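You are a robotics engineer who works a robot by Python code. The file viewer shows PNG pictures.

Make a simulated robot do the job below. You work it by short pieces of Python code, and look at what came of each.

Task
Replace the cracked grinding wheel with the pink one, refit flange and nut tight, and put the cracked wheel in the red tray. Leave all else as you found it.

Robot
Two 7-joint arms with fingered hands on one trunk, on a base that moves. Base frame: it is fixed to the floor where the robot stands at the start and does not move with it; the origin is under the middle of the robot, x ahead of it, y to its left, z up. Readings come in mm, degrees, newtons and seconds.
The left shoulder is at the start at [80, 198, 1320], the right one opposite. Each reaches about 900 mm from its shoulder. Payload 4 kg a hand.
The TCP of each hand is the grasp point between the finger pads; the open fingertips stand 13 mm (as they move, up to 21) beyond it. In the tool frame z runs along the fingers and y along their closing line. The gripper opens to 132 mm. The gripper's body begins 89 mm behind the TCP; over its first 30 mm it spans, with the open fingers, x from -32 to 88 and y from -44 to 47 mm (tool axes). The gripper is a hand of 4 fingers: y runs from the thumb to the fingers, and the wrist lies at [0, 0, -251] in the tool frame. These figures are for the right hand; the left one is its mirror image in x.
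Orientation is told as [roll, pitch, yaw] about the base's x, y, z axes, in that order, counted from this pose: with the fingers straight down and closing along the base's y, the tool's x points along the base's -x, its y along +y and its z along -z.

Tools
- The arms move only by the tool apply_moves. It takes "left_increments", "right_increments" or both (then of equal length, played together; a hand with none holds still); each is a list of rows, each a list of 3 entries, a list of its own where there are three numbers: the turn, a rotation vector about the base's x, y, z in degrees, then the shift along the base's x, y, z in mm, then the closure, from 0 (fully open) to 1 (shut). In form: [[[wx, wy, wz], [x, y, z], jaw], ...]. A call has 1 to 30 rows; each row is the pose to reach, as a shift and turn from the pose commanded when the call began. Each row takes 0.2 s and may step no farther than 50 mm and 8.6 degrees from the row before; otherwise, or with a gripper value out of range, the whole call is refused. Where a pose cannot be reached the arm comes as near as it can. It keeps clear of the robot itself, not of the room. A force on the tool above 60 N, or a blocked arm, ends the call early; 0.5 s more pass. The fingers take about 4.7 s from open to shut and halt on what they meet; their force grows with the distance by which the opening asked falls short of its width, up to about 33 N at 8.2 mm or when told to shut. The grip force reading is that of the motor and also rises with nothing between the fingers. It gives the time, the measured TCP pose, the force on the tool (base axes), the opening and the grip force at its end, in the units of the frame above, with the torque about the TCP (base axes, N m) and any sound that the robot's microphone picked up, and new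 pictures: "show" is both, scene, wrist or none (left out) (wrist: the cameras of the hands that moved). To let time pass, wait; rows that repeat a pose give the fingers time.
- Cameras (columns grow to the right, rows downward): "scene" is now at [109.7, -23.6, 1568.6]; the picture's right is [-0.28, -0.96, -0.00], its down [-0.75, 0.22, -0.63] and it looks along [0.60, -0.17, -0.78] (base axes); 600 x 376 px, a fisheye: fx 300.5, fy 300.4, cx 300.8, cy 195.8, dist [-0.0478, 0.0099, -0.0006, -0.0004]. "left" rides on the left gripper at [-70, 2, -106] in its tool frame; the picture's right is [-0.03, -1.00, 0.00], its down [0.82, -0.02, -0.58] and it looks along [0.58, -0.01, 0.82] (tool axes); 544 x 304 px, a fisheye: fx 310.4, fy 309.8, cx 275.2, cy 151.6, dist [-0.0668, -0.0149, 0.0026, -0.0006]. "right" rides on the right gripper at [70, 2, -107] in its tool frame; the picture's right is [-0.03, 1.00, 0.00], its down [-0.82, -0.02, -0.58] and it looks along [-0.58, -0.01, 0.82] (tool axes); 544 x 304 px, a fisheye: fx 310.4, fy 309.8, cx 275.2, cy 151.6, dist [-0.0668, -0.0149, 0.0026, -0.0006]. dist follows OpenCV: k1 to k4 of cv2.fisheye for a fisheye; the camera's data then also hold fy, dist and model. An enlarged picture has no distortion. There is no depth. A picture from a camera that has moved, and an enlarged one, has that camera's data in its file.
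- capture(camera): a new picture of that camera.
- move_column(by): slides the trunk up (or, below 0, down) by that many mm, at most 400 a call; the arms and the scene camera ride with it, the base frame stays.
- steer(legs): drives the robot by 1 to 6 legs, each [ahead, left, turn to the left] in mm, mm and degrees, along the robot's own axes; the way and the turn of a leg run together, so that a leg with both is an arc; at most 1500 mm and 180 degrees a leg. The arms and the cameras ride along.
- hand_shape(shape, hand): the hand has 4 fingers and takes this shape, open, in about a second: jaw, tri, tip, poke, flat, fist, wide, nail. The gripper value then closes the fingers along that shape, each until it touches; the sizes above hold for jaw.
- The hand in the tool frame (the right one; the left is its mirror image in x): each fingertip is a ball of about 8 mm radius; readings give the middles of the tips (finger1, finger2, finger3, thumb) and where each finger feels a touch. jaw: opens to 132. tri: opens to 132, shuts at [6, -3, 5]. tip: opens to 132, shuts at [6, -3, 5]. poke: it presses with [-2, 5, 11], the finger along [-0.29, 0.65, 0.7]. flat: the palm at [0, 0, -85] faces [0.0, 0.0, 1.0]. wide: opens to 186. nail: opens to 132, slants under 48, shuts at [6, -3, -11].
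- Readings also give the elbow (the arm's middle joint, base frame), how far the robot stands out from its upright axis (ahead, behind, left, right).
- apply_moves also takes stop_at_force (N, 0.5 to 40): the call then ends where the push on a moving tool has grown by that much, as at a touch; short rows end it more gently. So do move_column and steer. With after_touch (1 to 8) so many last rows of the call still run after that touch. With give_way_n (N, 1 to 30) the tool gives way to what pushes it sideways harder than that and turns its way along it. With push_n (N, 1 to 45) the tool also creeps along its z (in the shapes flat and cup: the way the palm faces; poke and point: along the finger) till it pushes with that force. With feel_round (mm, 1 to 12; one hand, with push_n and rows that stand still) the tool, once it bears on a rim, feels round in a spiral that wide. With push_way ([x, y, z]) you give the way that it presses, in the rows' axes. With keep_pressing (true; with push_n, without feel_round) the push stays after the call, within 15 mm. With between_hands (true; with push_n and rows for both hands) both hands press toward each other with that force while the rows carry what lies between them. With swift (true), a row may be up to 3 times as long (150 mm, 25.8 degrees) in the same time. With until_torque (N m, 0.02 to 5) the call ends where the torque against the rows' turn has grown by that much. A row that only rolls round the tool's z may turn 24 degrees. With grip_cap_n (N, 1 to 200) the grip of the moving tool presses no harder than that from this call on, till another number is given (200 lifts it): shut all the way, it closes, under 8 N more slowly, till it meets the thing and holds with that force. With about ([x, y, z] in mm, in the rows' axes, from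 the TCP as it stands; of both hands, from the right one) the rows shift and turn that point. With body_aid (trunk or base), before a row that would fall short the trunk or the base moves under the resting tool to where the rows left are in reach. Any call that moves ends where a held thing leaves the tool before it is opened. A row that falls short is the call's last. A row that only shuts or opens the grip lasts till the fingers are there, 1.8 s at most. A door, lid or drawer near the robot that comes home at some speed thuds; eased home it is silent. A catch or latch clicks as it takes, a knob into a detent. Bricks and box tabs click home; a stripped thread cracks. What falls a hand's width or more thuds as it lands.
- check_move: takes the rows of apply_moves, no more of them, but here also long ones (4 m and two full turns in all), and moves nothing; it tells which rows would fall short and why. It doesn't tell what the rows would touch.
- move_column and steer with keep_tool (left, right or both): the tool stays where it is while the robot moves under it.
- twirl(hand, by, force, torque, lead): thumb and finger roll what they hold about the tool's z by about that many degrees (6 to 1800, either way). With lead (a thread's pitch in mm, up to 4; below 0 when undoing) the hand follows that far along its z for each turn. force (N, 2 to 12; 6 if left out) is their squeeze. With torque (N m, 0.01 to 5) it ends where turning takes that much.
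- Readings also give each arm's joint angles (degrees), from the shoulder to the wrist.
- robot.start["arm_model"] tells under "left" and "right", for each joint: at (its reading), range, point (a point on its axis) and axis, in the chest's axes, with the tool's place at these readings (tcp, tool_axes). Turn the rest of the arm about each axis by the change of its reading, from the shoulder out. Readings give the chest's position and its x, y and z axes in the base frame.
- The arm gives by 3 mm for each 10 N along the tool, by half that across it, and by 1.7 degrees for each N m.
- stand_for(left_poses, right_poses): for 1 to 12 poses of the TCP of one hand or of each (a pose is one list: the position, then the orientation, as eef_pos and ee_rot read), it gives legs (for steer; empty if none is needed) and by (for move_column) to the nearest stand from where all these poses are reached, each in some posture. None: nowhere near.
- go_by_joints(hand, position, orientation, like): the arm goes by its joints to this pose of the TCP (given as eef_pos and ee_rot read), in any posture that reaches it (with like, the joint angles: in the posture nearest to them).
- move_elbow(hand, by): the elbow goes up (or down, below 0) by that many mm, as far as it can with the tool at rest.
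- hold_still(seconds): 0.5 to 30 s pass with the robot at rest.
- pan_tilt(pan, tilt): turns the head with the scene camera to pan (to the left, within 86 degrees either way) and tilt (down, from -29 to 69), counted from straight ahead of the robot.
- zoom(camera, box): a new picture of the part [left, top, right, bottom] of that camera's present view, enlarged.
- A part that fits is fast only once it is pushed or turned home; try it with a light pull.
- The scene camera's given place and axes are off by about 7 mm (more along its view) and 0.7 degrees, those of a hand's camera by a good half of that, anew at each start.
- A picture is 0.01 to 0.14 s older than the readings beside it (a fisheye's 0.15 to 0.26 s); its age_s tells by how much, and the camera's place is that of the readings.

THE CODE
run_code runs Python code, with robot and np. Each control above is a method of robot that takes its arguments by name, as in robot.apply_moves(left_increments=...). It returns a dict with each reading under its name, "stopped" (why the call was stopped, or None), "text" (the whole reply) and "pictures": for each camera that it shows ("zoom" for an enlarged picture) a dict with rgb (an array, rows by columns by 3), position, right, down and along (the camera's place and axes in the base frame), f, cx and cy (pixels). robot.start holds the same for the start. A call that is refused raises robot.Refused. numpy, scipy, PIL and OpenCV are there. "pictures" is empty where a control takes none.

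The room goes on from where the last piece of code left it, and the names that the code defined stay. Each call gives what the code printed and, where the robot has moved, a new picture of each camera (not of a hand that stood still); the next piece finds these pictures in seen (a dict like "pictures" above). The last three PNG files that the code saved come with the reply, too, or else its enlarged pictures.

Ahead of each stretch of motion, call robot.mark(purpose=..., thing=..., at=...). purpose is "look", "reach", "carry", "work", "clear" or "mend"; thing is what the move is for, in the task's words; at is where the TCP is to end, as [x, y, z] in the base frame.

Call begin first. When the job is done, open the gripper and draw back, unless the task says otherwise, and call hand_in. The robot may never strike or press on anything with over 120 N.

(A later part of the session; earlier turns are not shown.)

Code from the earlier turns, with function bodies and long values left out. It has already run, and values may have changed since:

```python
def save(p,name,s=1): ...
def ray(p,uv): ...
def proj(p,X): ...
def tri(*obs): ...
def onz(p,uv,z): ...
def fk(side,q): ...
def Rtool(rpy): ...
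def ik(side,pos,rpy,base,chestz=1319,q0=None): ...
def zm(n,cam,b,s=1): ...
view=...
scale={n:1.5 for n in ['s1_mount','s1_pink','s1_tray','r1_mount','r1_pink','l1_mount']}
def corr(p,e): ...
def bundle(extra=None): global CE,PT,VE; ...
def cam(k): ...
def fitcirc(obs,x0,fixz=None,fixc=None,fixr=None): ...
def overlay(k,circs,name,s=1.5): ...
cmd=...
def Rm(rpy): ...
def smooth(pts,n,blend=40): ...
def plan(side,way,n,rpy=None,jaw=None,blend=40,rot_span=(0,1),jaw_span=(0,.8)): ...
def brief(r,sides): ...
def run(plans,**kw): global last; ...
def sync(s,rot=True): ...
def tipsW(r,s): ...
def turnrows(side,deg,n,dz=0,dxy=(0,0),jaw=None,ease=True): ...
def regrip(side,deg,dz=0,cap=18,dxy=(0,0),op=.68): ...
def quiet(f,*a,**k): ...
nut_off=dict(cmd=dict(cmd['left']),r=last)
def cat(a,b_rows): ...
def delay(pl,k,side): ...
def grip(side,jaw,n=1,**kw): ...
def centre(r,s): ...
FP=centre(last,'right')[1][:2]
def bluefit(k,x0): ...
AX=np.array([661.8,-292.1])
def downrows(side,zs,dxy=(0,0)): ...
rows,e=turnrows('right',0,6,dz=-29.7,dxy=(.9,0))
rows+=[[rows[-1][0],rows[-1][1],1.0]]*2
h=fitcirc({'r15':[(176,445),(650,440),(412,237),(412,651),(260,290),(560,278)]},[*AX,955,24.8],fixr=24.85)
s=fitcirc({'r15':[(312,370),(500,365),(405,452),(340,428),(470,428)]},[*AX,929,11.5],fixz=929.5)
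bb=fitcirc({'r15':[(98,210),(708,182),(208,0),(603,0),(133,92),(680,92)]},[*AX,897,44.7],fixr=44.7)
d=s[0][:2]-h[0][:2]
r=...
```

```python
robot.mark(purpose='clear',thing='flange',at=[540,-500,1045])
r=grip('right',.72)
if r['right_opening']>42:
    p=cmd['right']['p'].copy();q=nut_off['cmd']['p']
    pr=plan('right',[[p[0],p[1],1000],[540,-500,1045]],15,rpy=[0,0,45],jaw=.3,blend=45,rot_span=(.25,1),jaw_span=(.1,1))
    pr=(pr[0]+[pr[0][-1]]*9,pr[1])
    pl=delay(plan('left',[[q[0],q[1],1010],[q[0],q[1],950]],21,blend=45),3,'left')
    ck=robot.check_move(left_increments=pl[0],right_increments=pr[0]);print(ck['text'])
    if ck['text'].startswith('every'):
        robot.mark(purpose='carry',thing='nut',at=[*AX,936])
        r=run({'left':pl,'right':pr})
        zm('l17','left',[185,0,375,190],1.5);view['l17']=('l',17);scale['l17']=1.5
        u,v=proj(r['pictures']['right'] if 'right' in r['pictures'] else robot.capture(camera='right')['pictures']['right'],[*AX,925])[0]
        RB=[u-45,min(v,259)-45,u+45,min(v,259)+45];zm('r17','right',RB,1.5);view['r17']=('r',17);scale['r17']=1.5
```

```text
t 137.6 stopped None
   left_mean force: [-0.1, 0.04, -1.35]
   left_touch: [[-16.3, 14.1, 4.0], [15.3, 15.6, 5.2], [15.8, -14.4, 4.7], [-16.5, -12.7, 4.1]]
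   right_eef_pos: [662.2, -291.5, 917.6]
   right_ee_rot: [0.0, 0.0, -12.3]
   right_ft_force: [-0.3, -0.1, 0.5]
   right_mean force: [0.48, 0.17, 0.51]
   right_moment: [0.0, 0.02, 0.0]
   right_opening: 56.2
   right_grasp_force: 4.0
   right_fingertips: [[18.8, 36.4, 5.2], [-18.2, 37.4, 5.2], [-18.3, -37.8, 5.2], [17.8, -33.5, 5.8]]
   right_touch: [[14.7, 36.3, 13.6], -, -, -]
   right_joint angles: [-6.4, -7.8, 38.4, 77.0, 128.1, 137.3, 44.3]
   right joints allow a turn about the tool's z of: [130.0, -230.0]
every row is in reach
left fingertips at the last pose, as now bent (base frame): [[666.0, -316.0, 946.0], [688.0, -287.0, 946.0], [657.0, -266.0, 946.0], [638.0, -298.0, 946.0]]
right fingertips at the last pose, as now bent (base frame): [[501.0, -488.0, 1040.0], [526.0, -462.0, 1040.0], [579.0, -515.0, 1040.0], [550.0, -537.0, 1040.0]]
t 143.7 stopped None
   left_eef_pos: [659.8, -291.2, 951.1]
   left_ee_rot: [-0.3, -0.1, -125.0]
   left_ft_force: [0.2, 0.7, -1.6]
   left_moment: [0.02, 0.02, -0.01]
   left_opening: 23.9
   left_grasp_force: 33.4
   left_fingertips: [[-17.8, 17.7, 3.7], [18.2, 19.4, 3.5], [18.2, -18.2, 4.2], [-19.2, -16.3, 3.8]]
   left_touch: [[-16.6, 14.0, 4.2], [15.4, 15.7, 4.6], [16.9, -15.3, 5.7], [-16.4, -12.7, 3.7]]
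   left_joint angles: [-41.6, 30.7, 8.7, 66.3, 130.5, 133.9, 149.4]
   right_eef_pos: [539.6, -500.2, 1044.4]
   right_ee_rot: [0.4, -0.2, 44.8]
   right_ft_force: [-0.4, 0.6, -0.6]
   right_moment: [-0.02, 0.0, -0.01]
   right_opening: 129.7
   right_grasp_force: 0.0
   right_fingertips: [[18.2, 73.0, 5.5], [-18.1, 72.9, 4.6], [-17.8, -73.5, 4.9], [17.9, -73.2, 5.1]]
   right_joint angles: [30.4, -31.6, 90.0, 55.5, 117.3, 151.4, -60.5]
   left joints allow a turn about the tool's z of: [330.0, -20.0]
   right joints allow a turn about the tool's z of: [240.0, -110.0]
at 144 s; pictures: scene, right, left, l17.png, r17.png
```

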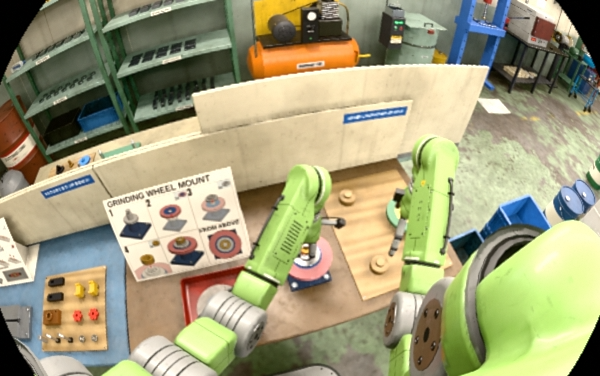

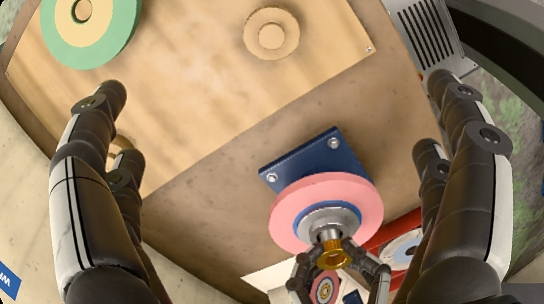

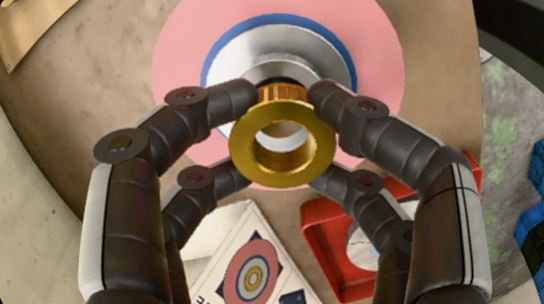

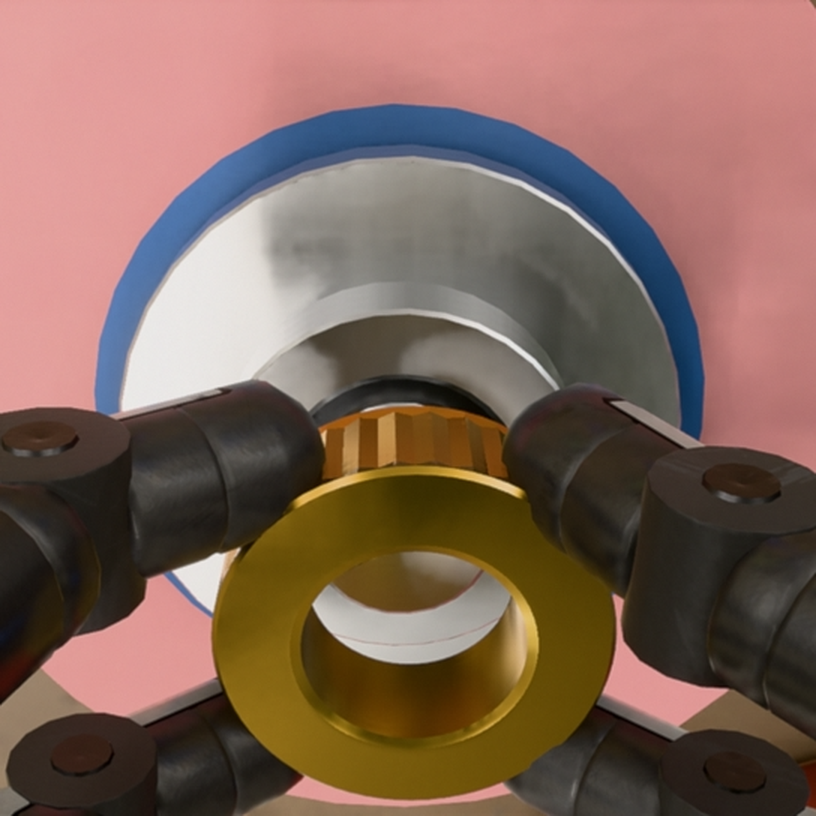

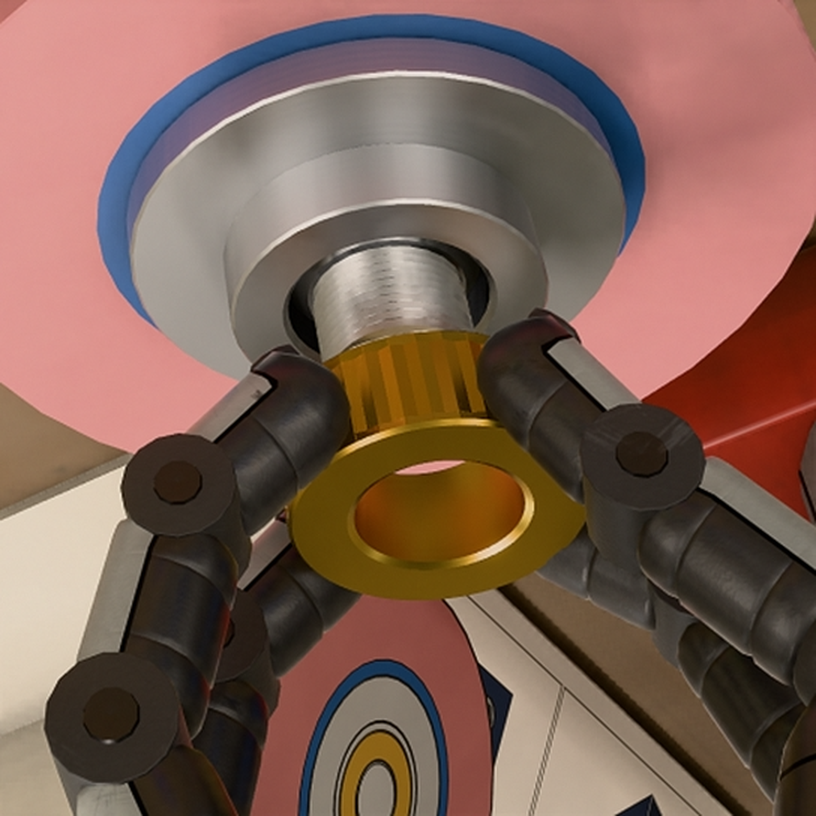

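```python
n1=fitcirc({'l17':[(211,635),(616,640),(412,464),(412,800),(290,505),(525,492)]},[*AX,953,21.9],fixr=21.9)
s1=fitcirc({'l17':[(333,584),(360,603),(403,613),(450,600),(483,571)]},[*AX,929,11.5],fixz=929.3,fixr=11.55)
b1=fitcirc({'l17':[(94,400),(704,400),(400,103),(160,220),(640,215)]},[*AX,897,44.7],fixr=44.7)
f1=fitcirc({'l17':[(120,410),(680,420),(402,155),(570,205)]},[*AX,904,39.7],fixr=39.7)
print(n1,s1,b1,f1,sep='\n')
n2=fitcirc({'r17':[(288,515),(586,505),(440,419),(430,600)]},[*AX,953,21.9],fixz=n1[0][2])
h2=fitcirc({'r17':[(229,310),(548,280),(395,200)]},[*AX,917,24.8],fixz=917)
print(n2,h2)
```

```text
(array([ 658.06, -291.07,  954.97,   21.9 ]), 0.12)
(array([ 658.79, -291.37,  929.3 ,   11.55]), 0.06)
(array([ 658.68, -291.82,  899.43,   44.7 ]), 0.18)
(array([ 658.32, -292.34,  906.42,   39.7 ]), 0.08)
(array([ 659.44, -294.65,  954.97,   21.55]), 0.26) (array([ 661.37, -293.39,  917.  ,   25.02]), 0.0)
at 144 s; pictures: none, as the robot has not moved
```

```python
zs=-np.cumsum([2,3,2,1.5,1.5,1.5,1,1,1,1,1,1,1,1])
r=run({'left':downrows('left',zs,(.8,-.4))},stop_at_force=6)
zm('l18','left',[215,60,355,200]);zm('r18','right',RB,1.0)
```

```text
t 146.2 stopped stopped in row 10 (left hand): the force on the tool changed by as much as was asked; the commanded pose now lies on the row's line, as far along as the tool got
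   left_eef_pos: [662.1, -292.2, 938.4]
   left_ee_rot: [-0.4, -0.2, -125.0]
   left_ft_force: [-1.7, -0.2, 1.0]
   left_moment: [0.0, 0.07, 0.01]
   left_opening: 24.2
   left_grasp_force: 33.0
   left_fingertips: [[-17.8, 17.7, 3.7], [18.2, 19.4, 3.5], [18.2, -18.2, 4.2], [-19.2, -16.3, 3.8]]
   left_touch: [[-16.0, 13.3, 4.1], [14.7, 15.3, 4.8], [16.4, -15.1, 5.0], [-16.1, -13.6, 3.4]]
   left_joint angles: [-41.5, 31.7, 6.9, 64.9, 133.1, 130.3, 151.7]
   left joints allow a turn about the tool's z of: [330.0, -20.0]
   stopped in row 10 (left hand): the force on the tool changed by as much as was asked; the commanded pose now lies on the row's line, as far along as the tool got
at 146 s; pictures: scene, left, l18.png, r18.png
```

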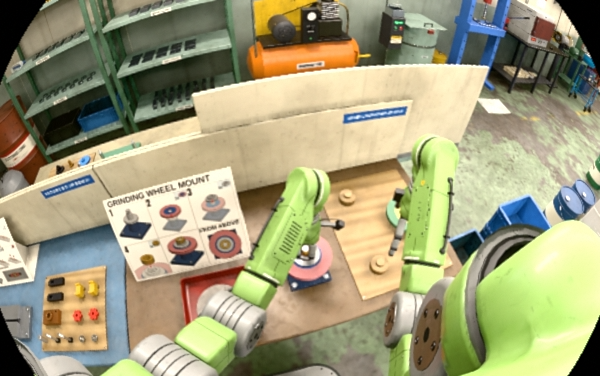

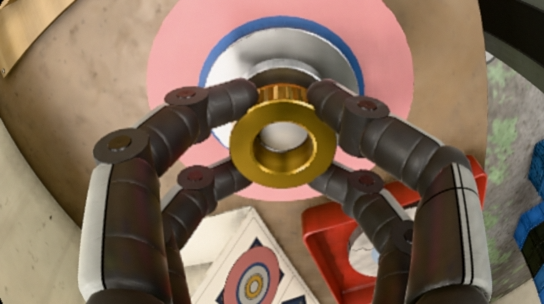

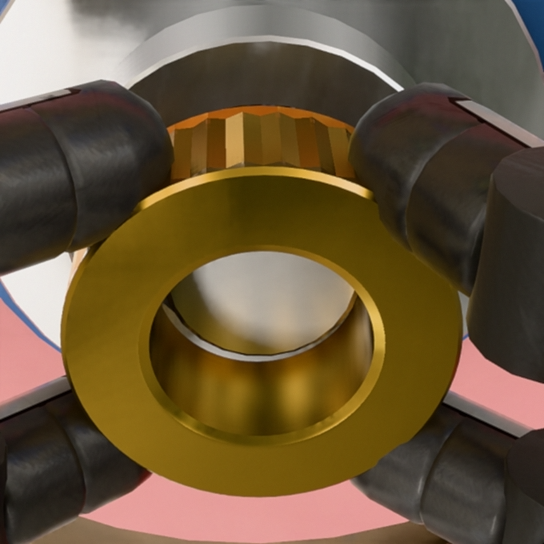

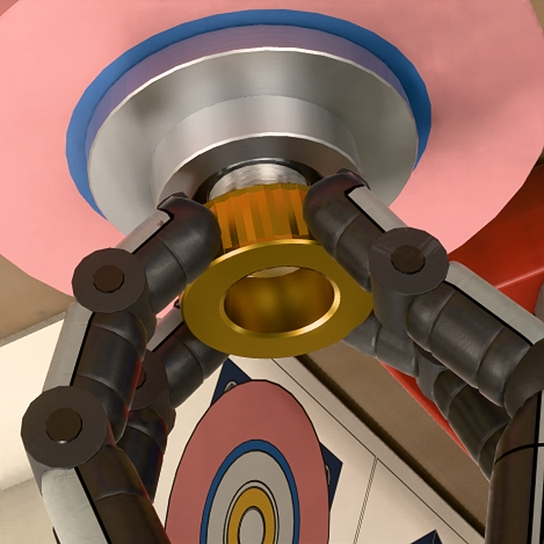

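```python
zs=-np.cumsum([0.01,.5,1,1,1,1,1,1,1])
r=run({'left':downrows('left',zs,(-.55,-.65))},stop_at_force=6)
zm('l19','left',[215,60,355,200]);zm('r19','right',RB,1.0)
```

```text
t 147.9 stopped stopped in row 6 (left hand): the force on the tool changed by as much as was asked; the commanded pose now lies on the row's line, as far along as the tool got
   left_eef_pos: [661.0, -293.2, 935.8]
   left_ee_rot: [-0.4, 0.0, -125.0]
   left_ft_force: [-2.9, -1.0, -0.6]
   left_moment: [0.09, 0.07, -0.02]
   left_opening: 24.2
   left_grasp_force: 33.1
   left_fingertips: [[-17.8, 17.7, 3.7], [18.2, 19.4, 3.5], [18.2, -18.2, 4.2], [-19.2, -16.3, 3.8]]
   left_touch: [[-16.2, 15.5, 5.1], [14.9, 15.7, 4.8], [15.5, -14.2, 5.1], [-14.9, -13.6, 3.1]]
   left_joint angles: [-41.7, 32.0, 6.4, 64.4, 133.5, 129.4, 152.4]
   left joints allow a turn about the tool's z of: [330.0, -20.0]
   stopped in row 6 (left hand): the force on the tool changed by as much as was asked; the commanded pose now lies on the row's line, as far along as the tool got
at 148 s; pictures: scene, left, l19.png, r19.png
```

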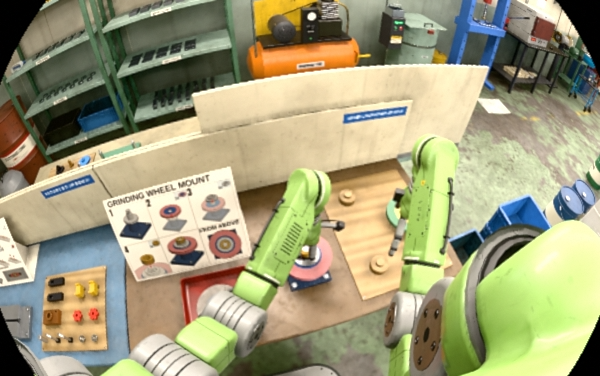

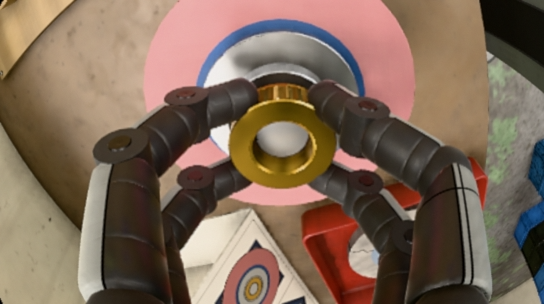

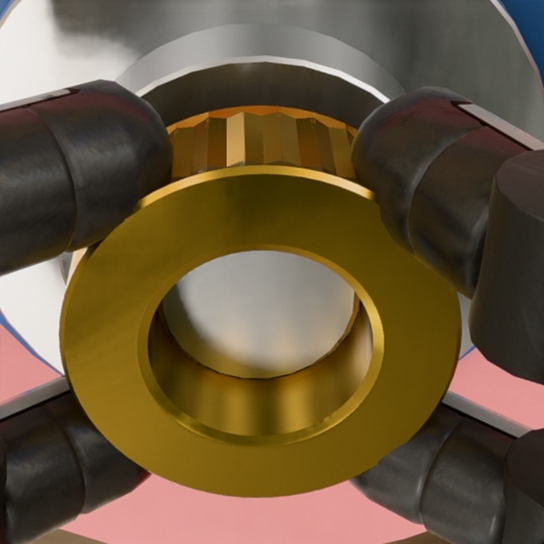

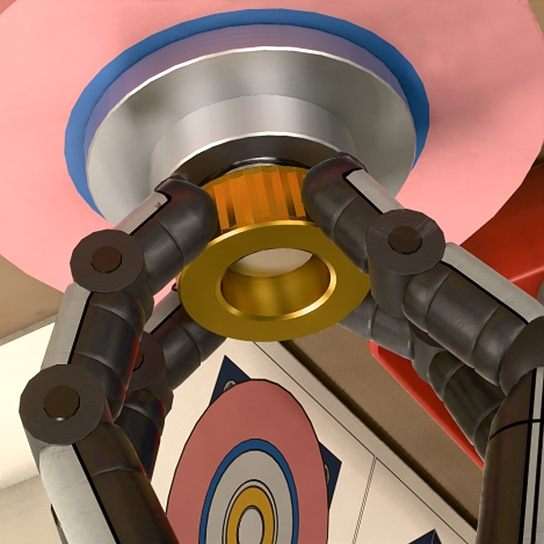

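```python
robot.mark(purpose='work',thing='nut',at=[*AX,930])
cmd['left']['rpy']=np.array([0,0,235.])
r=run({'left':turnrows('left',-315,17,dxy=(-.2,0))},push_n=4,until_torque=.4);done=315
zm('l20','left',[215,60,355,200]);zm('r20','right',RB,1.0)
```

```text
t 151.8 stopped None
   left_eef_pos: [661.2, -292.6, 934.6]
   left_ee_rot: [-0.3, -0.1, -80.0]
   left_ft_force: [-1.9, -0.2, 1.9]
   left_moment: [-0.01, 0.05, 0.04]
   left_opening: 24.3
   left_grasp_force: 32.9
   left_fingertips: [[-17.8, 17.7, 3.7], [18.2, 19.4, 3.5], [18.2, -18.2, 4.2], [-19.2, -16.3, 3.8]]
   left_touch: [[-16.3, 14.3, 4.3], [14.8, 16.9, 3.8], [16.2, -14.5, 4.9], [-16.1, -13.2, 3.6]]
   left_joint angles: [-41.5, 20.4, 36.3, 39.7, 140.2, 118.7, -156.2]
   left joints allow a turn about the tool's z of: [20.0, -330.0]
at 152 s; pictures: scene, left, l20.png, r20.png
```

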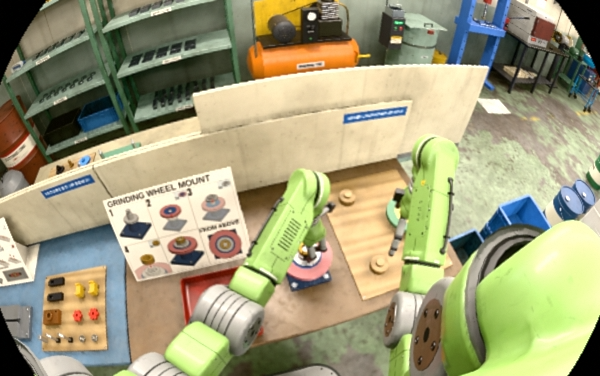

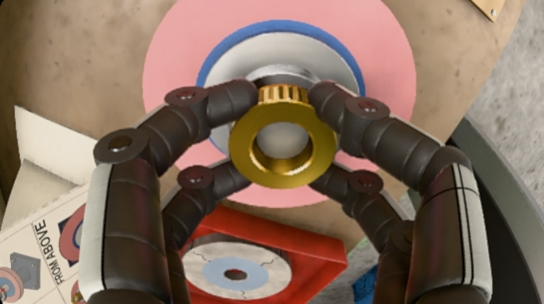

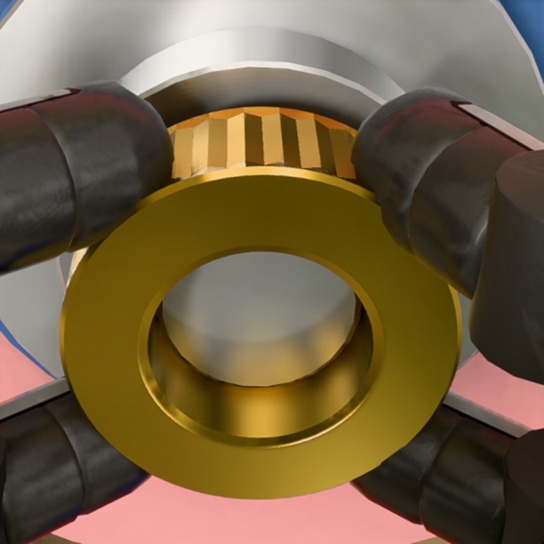

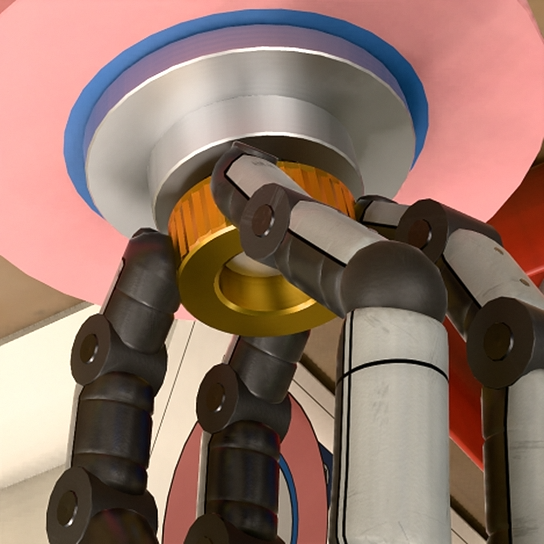

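```python
cmd['left']['p'][2]=933.8
for i in range(3):
    zg=930.3+(1400-done)/360*1.5
    r=quiet(regrip,'left',315,dz=zg-cmd['left']['p'][2],cap=200)
    if r['stopped']:break
    r=quiet(run,{'left':turnrows('left',-315,15 if i<2 else 18,dz=-1.5)},until_torque=.35);done+=315
    zm('l21_%d'%done,'left',[215,60,355,200])
    if r['stopped']: break
print(done);zm('r21','right',RB,1.0);
```

```text
158.7 None [663.4, -291.6, 931.8] [-0.4, 0.0, -124.9] F [0.9, 1.6, -0.1] M [0.0, 0.0, -0.05] 23.9 33.0 []
162.2 None [662.2, -292.2, 930.5] [-0.4, -0.1, -80.5] F [-1.5, 1.9, 0.6] M [0.02, -0.01, 0.03] 23.9 33.5 []
168.8 None [662.0, -292.3, 932.2] [-0.4, 0.0, -125.0] F [-3.1, 0.7, 0.8] M [-0.04, 0.02, 0.04] 24.1 32.9 []
172.4 None [661.6, -291.9, 929.0] [-0.2, 0.1, -80.1] F [-2.7, -0.2, -0.8] M [0.0, 0.04, 0.04] 24.3 33.4 []
178.7 None [662.3, -292.5, 929.7] [-0.3, -0.1, -125.0] F [2.9, 0.3, 0.0] M [0.0, -0.01, -0.03] 25.1 33.2 []
182.8 None [663.0, -292.2, 928.7] [0.1, -0.2, -79.9] F [0.8, 5.6, 0.1] M [0.02, -0.08, 0.16] 24.5 33.4 []
1260
at 183 s; pictures: scene, left, l21_945.png, l21_1260.png, r21.png
```

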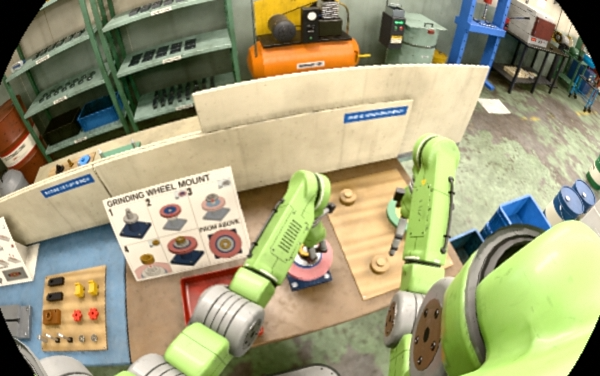

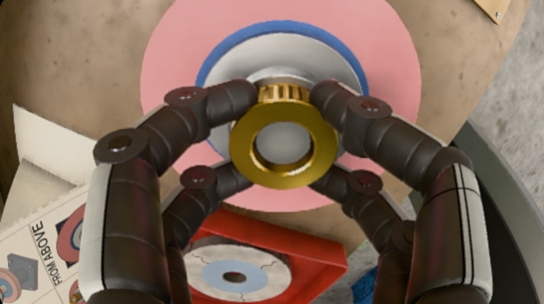

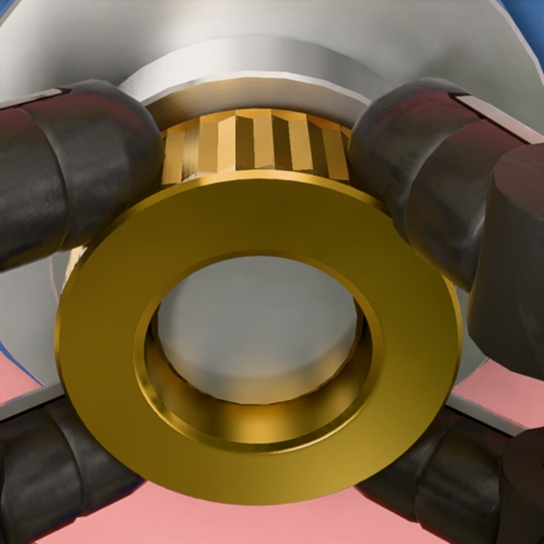

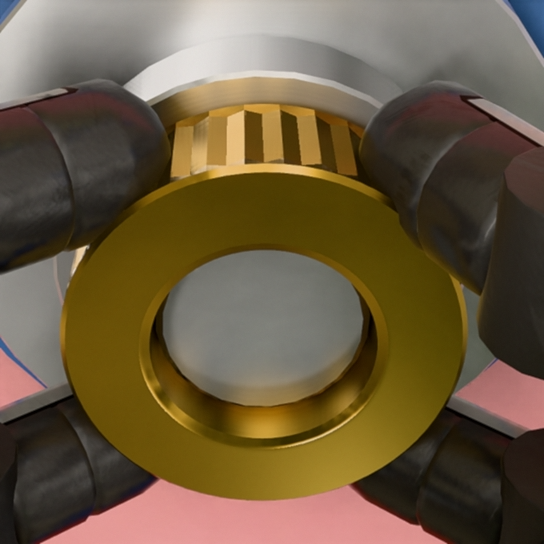

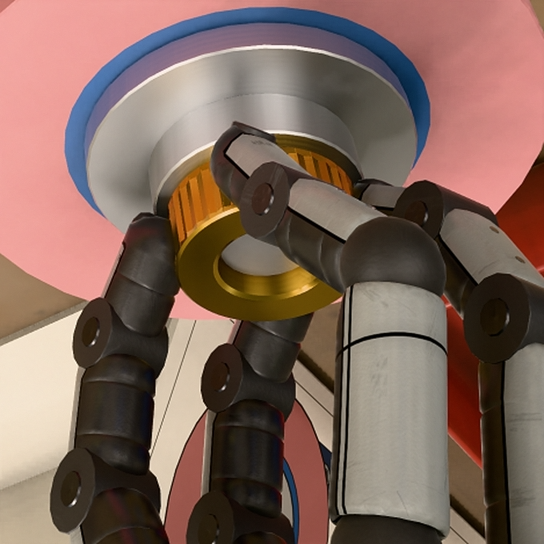

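```python
r=quiet(regrip,'left',280,dz=931.2-cmd['left']['p'][2],cap=200)
def steprows(side,steps,lead=1.5):
    c=cmd[side];a=-np.cumsum(steps)
    return [[[0,0,float(k)],[0,0,float(k/360*lead)],1.0] for k in a],dict(p=c['p']+[0,0,a[-1]/360*lead],rpy=c['rpy']+[0,0,a[-1]],jaw=1.)
r=quiet(run,{'left':steprows('left',[8,15,18,18,18,15,12,10,8]+[5]*21)},until_torque=.6)
zm('l22','left',[215,60,355,200]);zm('r22','right',RB,1.0);print(cmd['left'])
```

```text
188.9 None [661.8, -292.7, 930.5] [-0.5, -0.2, -160.3] F [1.4, -0.4, 0.7] M [-0.05, -0.06, -0.04] 23.0 32.8 []
195.3 stopped in row 26 (left hand): the torque grew by the amount asked; the commanded pose is now the measured one [661.0, -292.0, 928.9] [0.3, -0.1, 2.5] F [-2.4, 1.1, -0.6] M [-0.09, -0.14, -0.08] 23.0 32.6 ['stopped in row 26 (left hand): the torque grew by the amount asked; the commanded pose is now the measured one']
{'p': array([ 661. , -292. ,  928.9]), 'rpy': array([ 0.3, -0.1,  2.5]), 'jaw': 1.0}
at 195 s; pictures: scene, left, l22.png, r22.png
```

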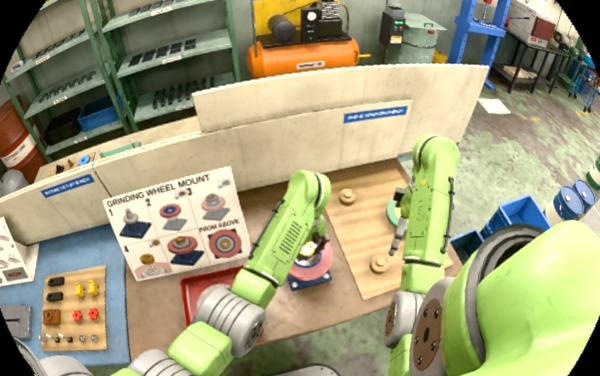

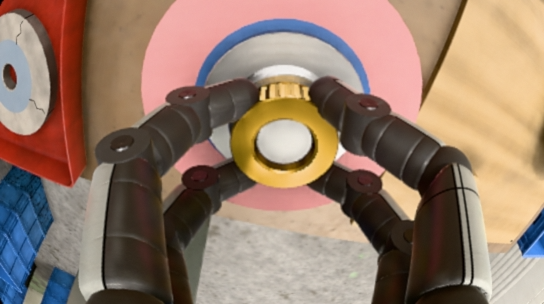

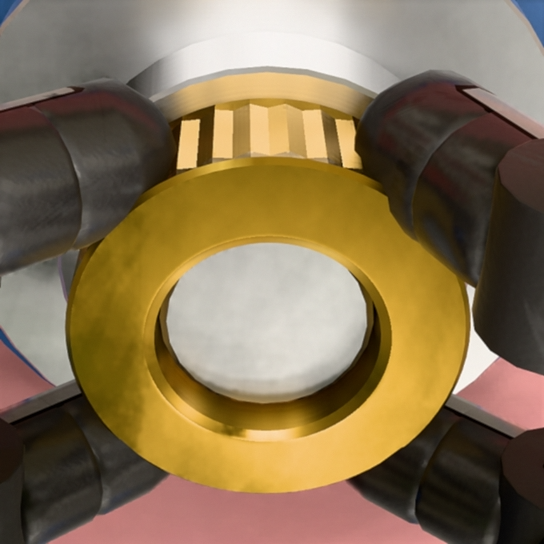

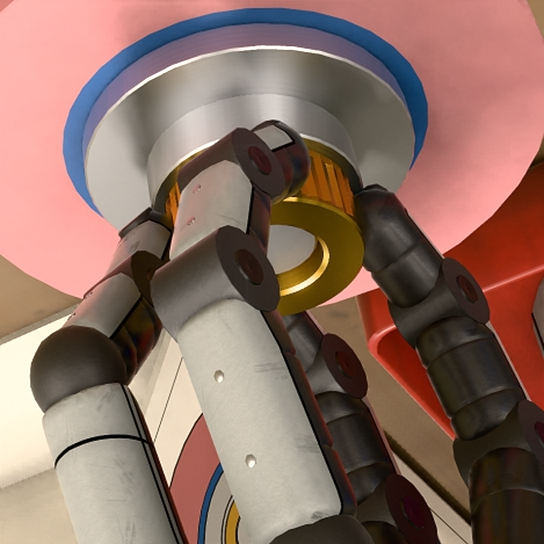

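```python
r=quiet(run,{'left':steprows('left',[1]*6)},until_torque=.9)
zm('l23','left',[215,60,355,200]);
```

```text
197.5 stopped in row 5 (left hand): the torque grew by the amount asked; the commanded pose is now the measured one [661.0, -291.9, 928.9] [0.2, -0.3, 0.2] F [-0.1, 0.8, -0.1] M [-0.14, -0.11, 0.57] 22.9 33.6 ['stopped in row 5 (left hand): the torque grew by the amount asked; the commanded pose is now the measured one']
at 197 s; pictures: scene, l23.png
```

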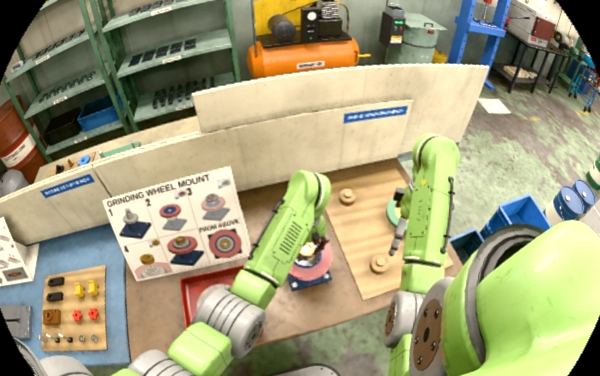

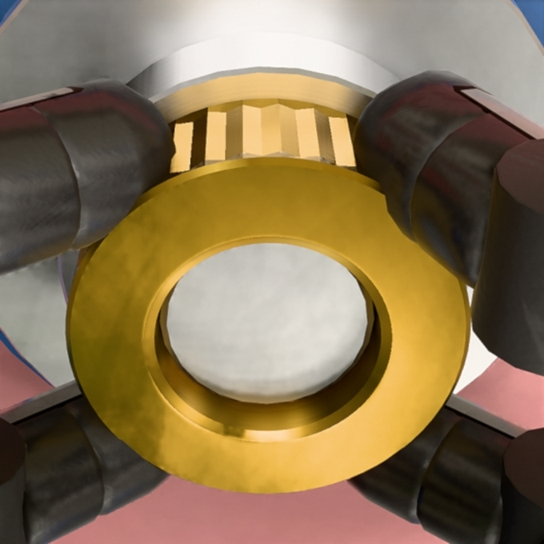

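```python
robot.mark(purpose='clear',thing='nut',at=[690,150,1045])
r=grip('left',.64)
if r['left_opening']>40:
    p=cmd['left']['p'].copy()
    pl=plan('left',[[p[0],p[1],1020],[690,150,1045]],18,rpy=[0,0,30],jaw=0,blend=45,rot_span=(.2,1),jaw_span=(.05,.9))
    r=run({'left':pl})
zm('f_mount','scene',[272,224,342,294]);zm('f_side','right',[RB[0]-30,RB[1]-60,RB[2]+30,RB[3]]);zm('f_all','scene',[160,120,460,376]);
```

```text
t 199.5 stopped None
   left_eef_pos: [660.9, -291.2, 927.6]
   left_ee_rot: [0.2, 0.0, -0.8]
   left_ft_force: [-0.3, 0.7, -0.6]
   left_mean force: [-0.57, 0.34, 0.07]
   left_moment: [-0.01, -0.01, 0.0]
   left_opening: 47.8
   left_grasp_force: 0.1
   left_fingertips: [[-18.0, 32.7, 4.4], [18.6, 31.7, 5.1], [18.5, -31.4, 5.2], [-18.9, -31.6, 5.0]]
   left_joint angles: [-41.8, 22.3, 29.2, 46.5, 138.1, 121.5, -78.3]
   right_mean force: [-0.03, -0.05, -0.15]
   left joints allow a turn about the tool's z of: [100.0, -250.0]
t 203.6 stopped None
   left_eef_pos: [689.7, 151.4, 1042.7]
   left_ee_rot: [-0.2, 0.1, 29.1]
   left_ft_force: [0.1, -0.2, 0.2]
   left_moment: [0.0, -0.01, 0.02]
   left_opening: 132.0
   left_grasp_force: 0.0
   left_fingertips: [[-18.4, 73.9, 7.0], [17.8, 74.3, 4.8], [18.0, -74.0, 5.7], [-17.9, -74.0, 5.5]]
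   left_joint angles: [15.5, -38.9, 88.9, 65.7, 113.7, 155.6, -130.5]
   left joints allow a turn about the tool's z of: [20.0, -310.0]
at 204 s; pictures: scene, left, f_mount.png, f_side.png, f_all.png
```

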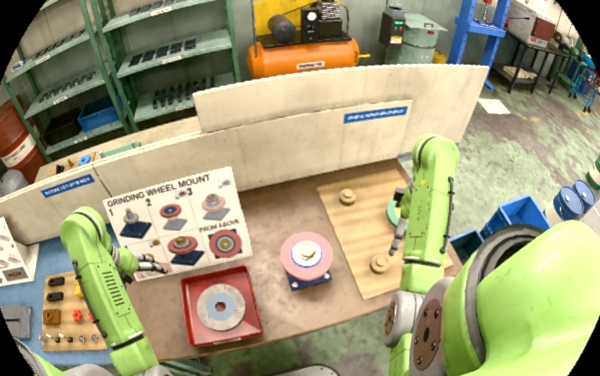

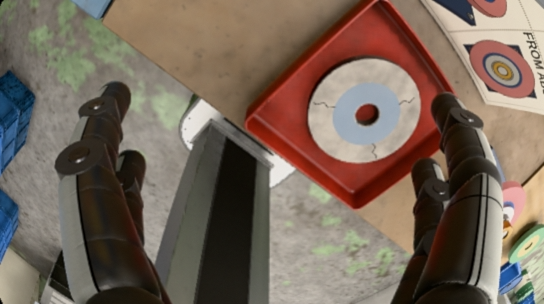

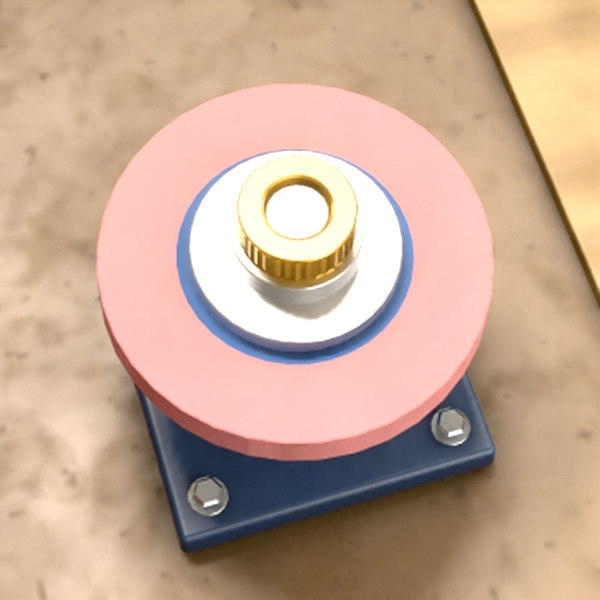

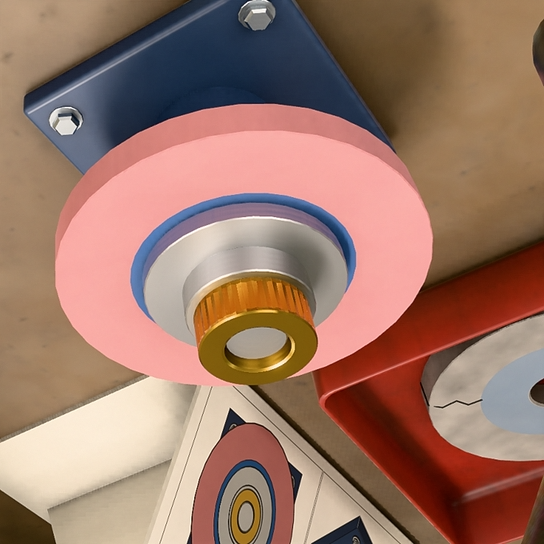

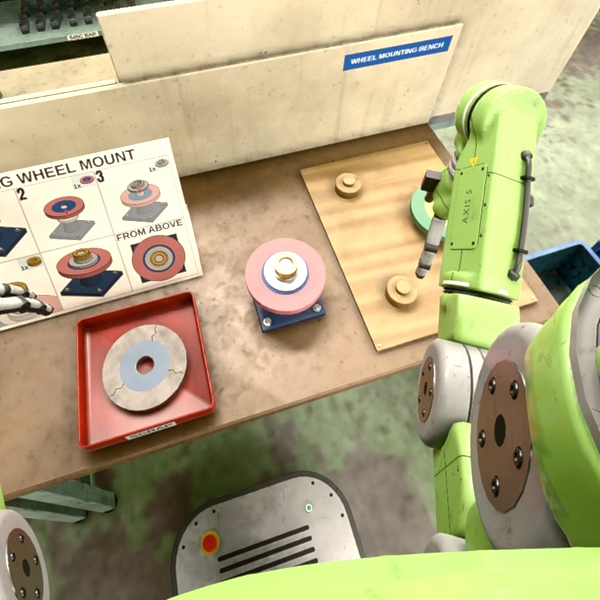

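Request:
hand_in()

```text
Handed in.
```

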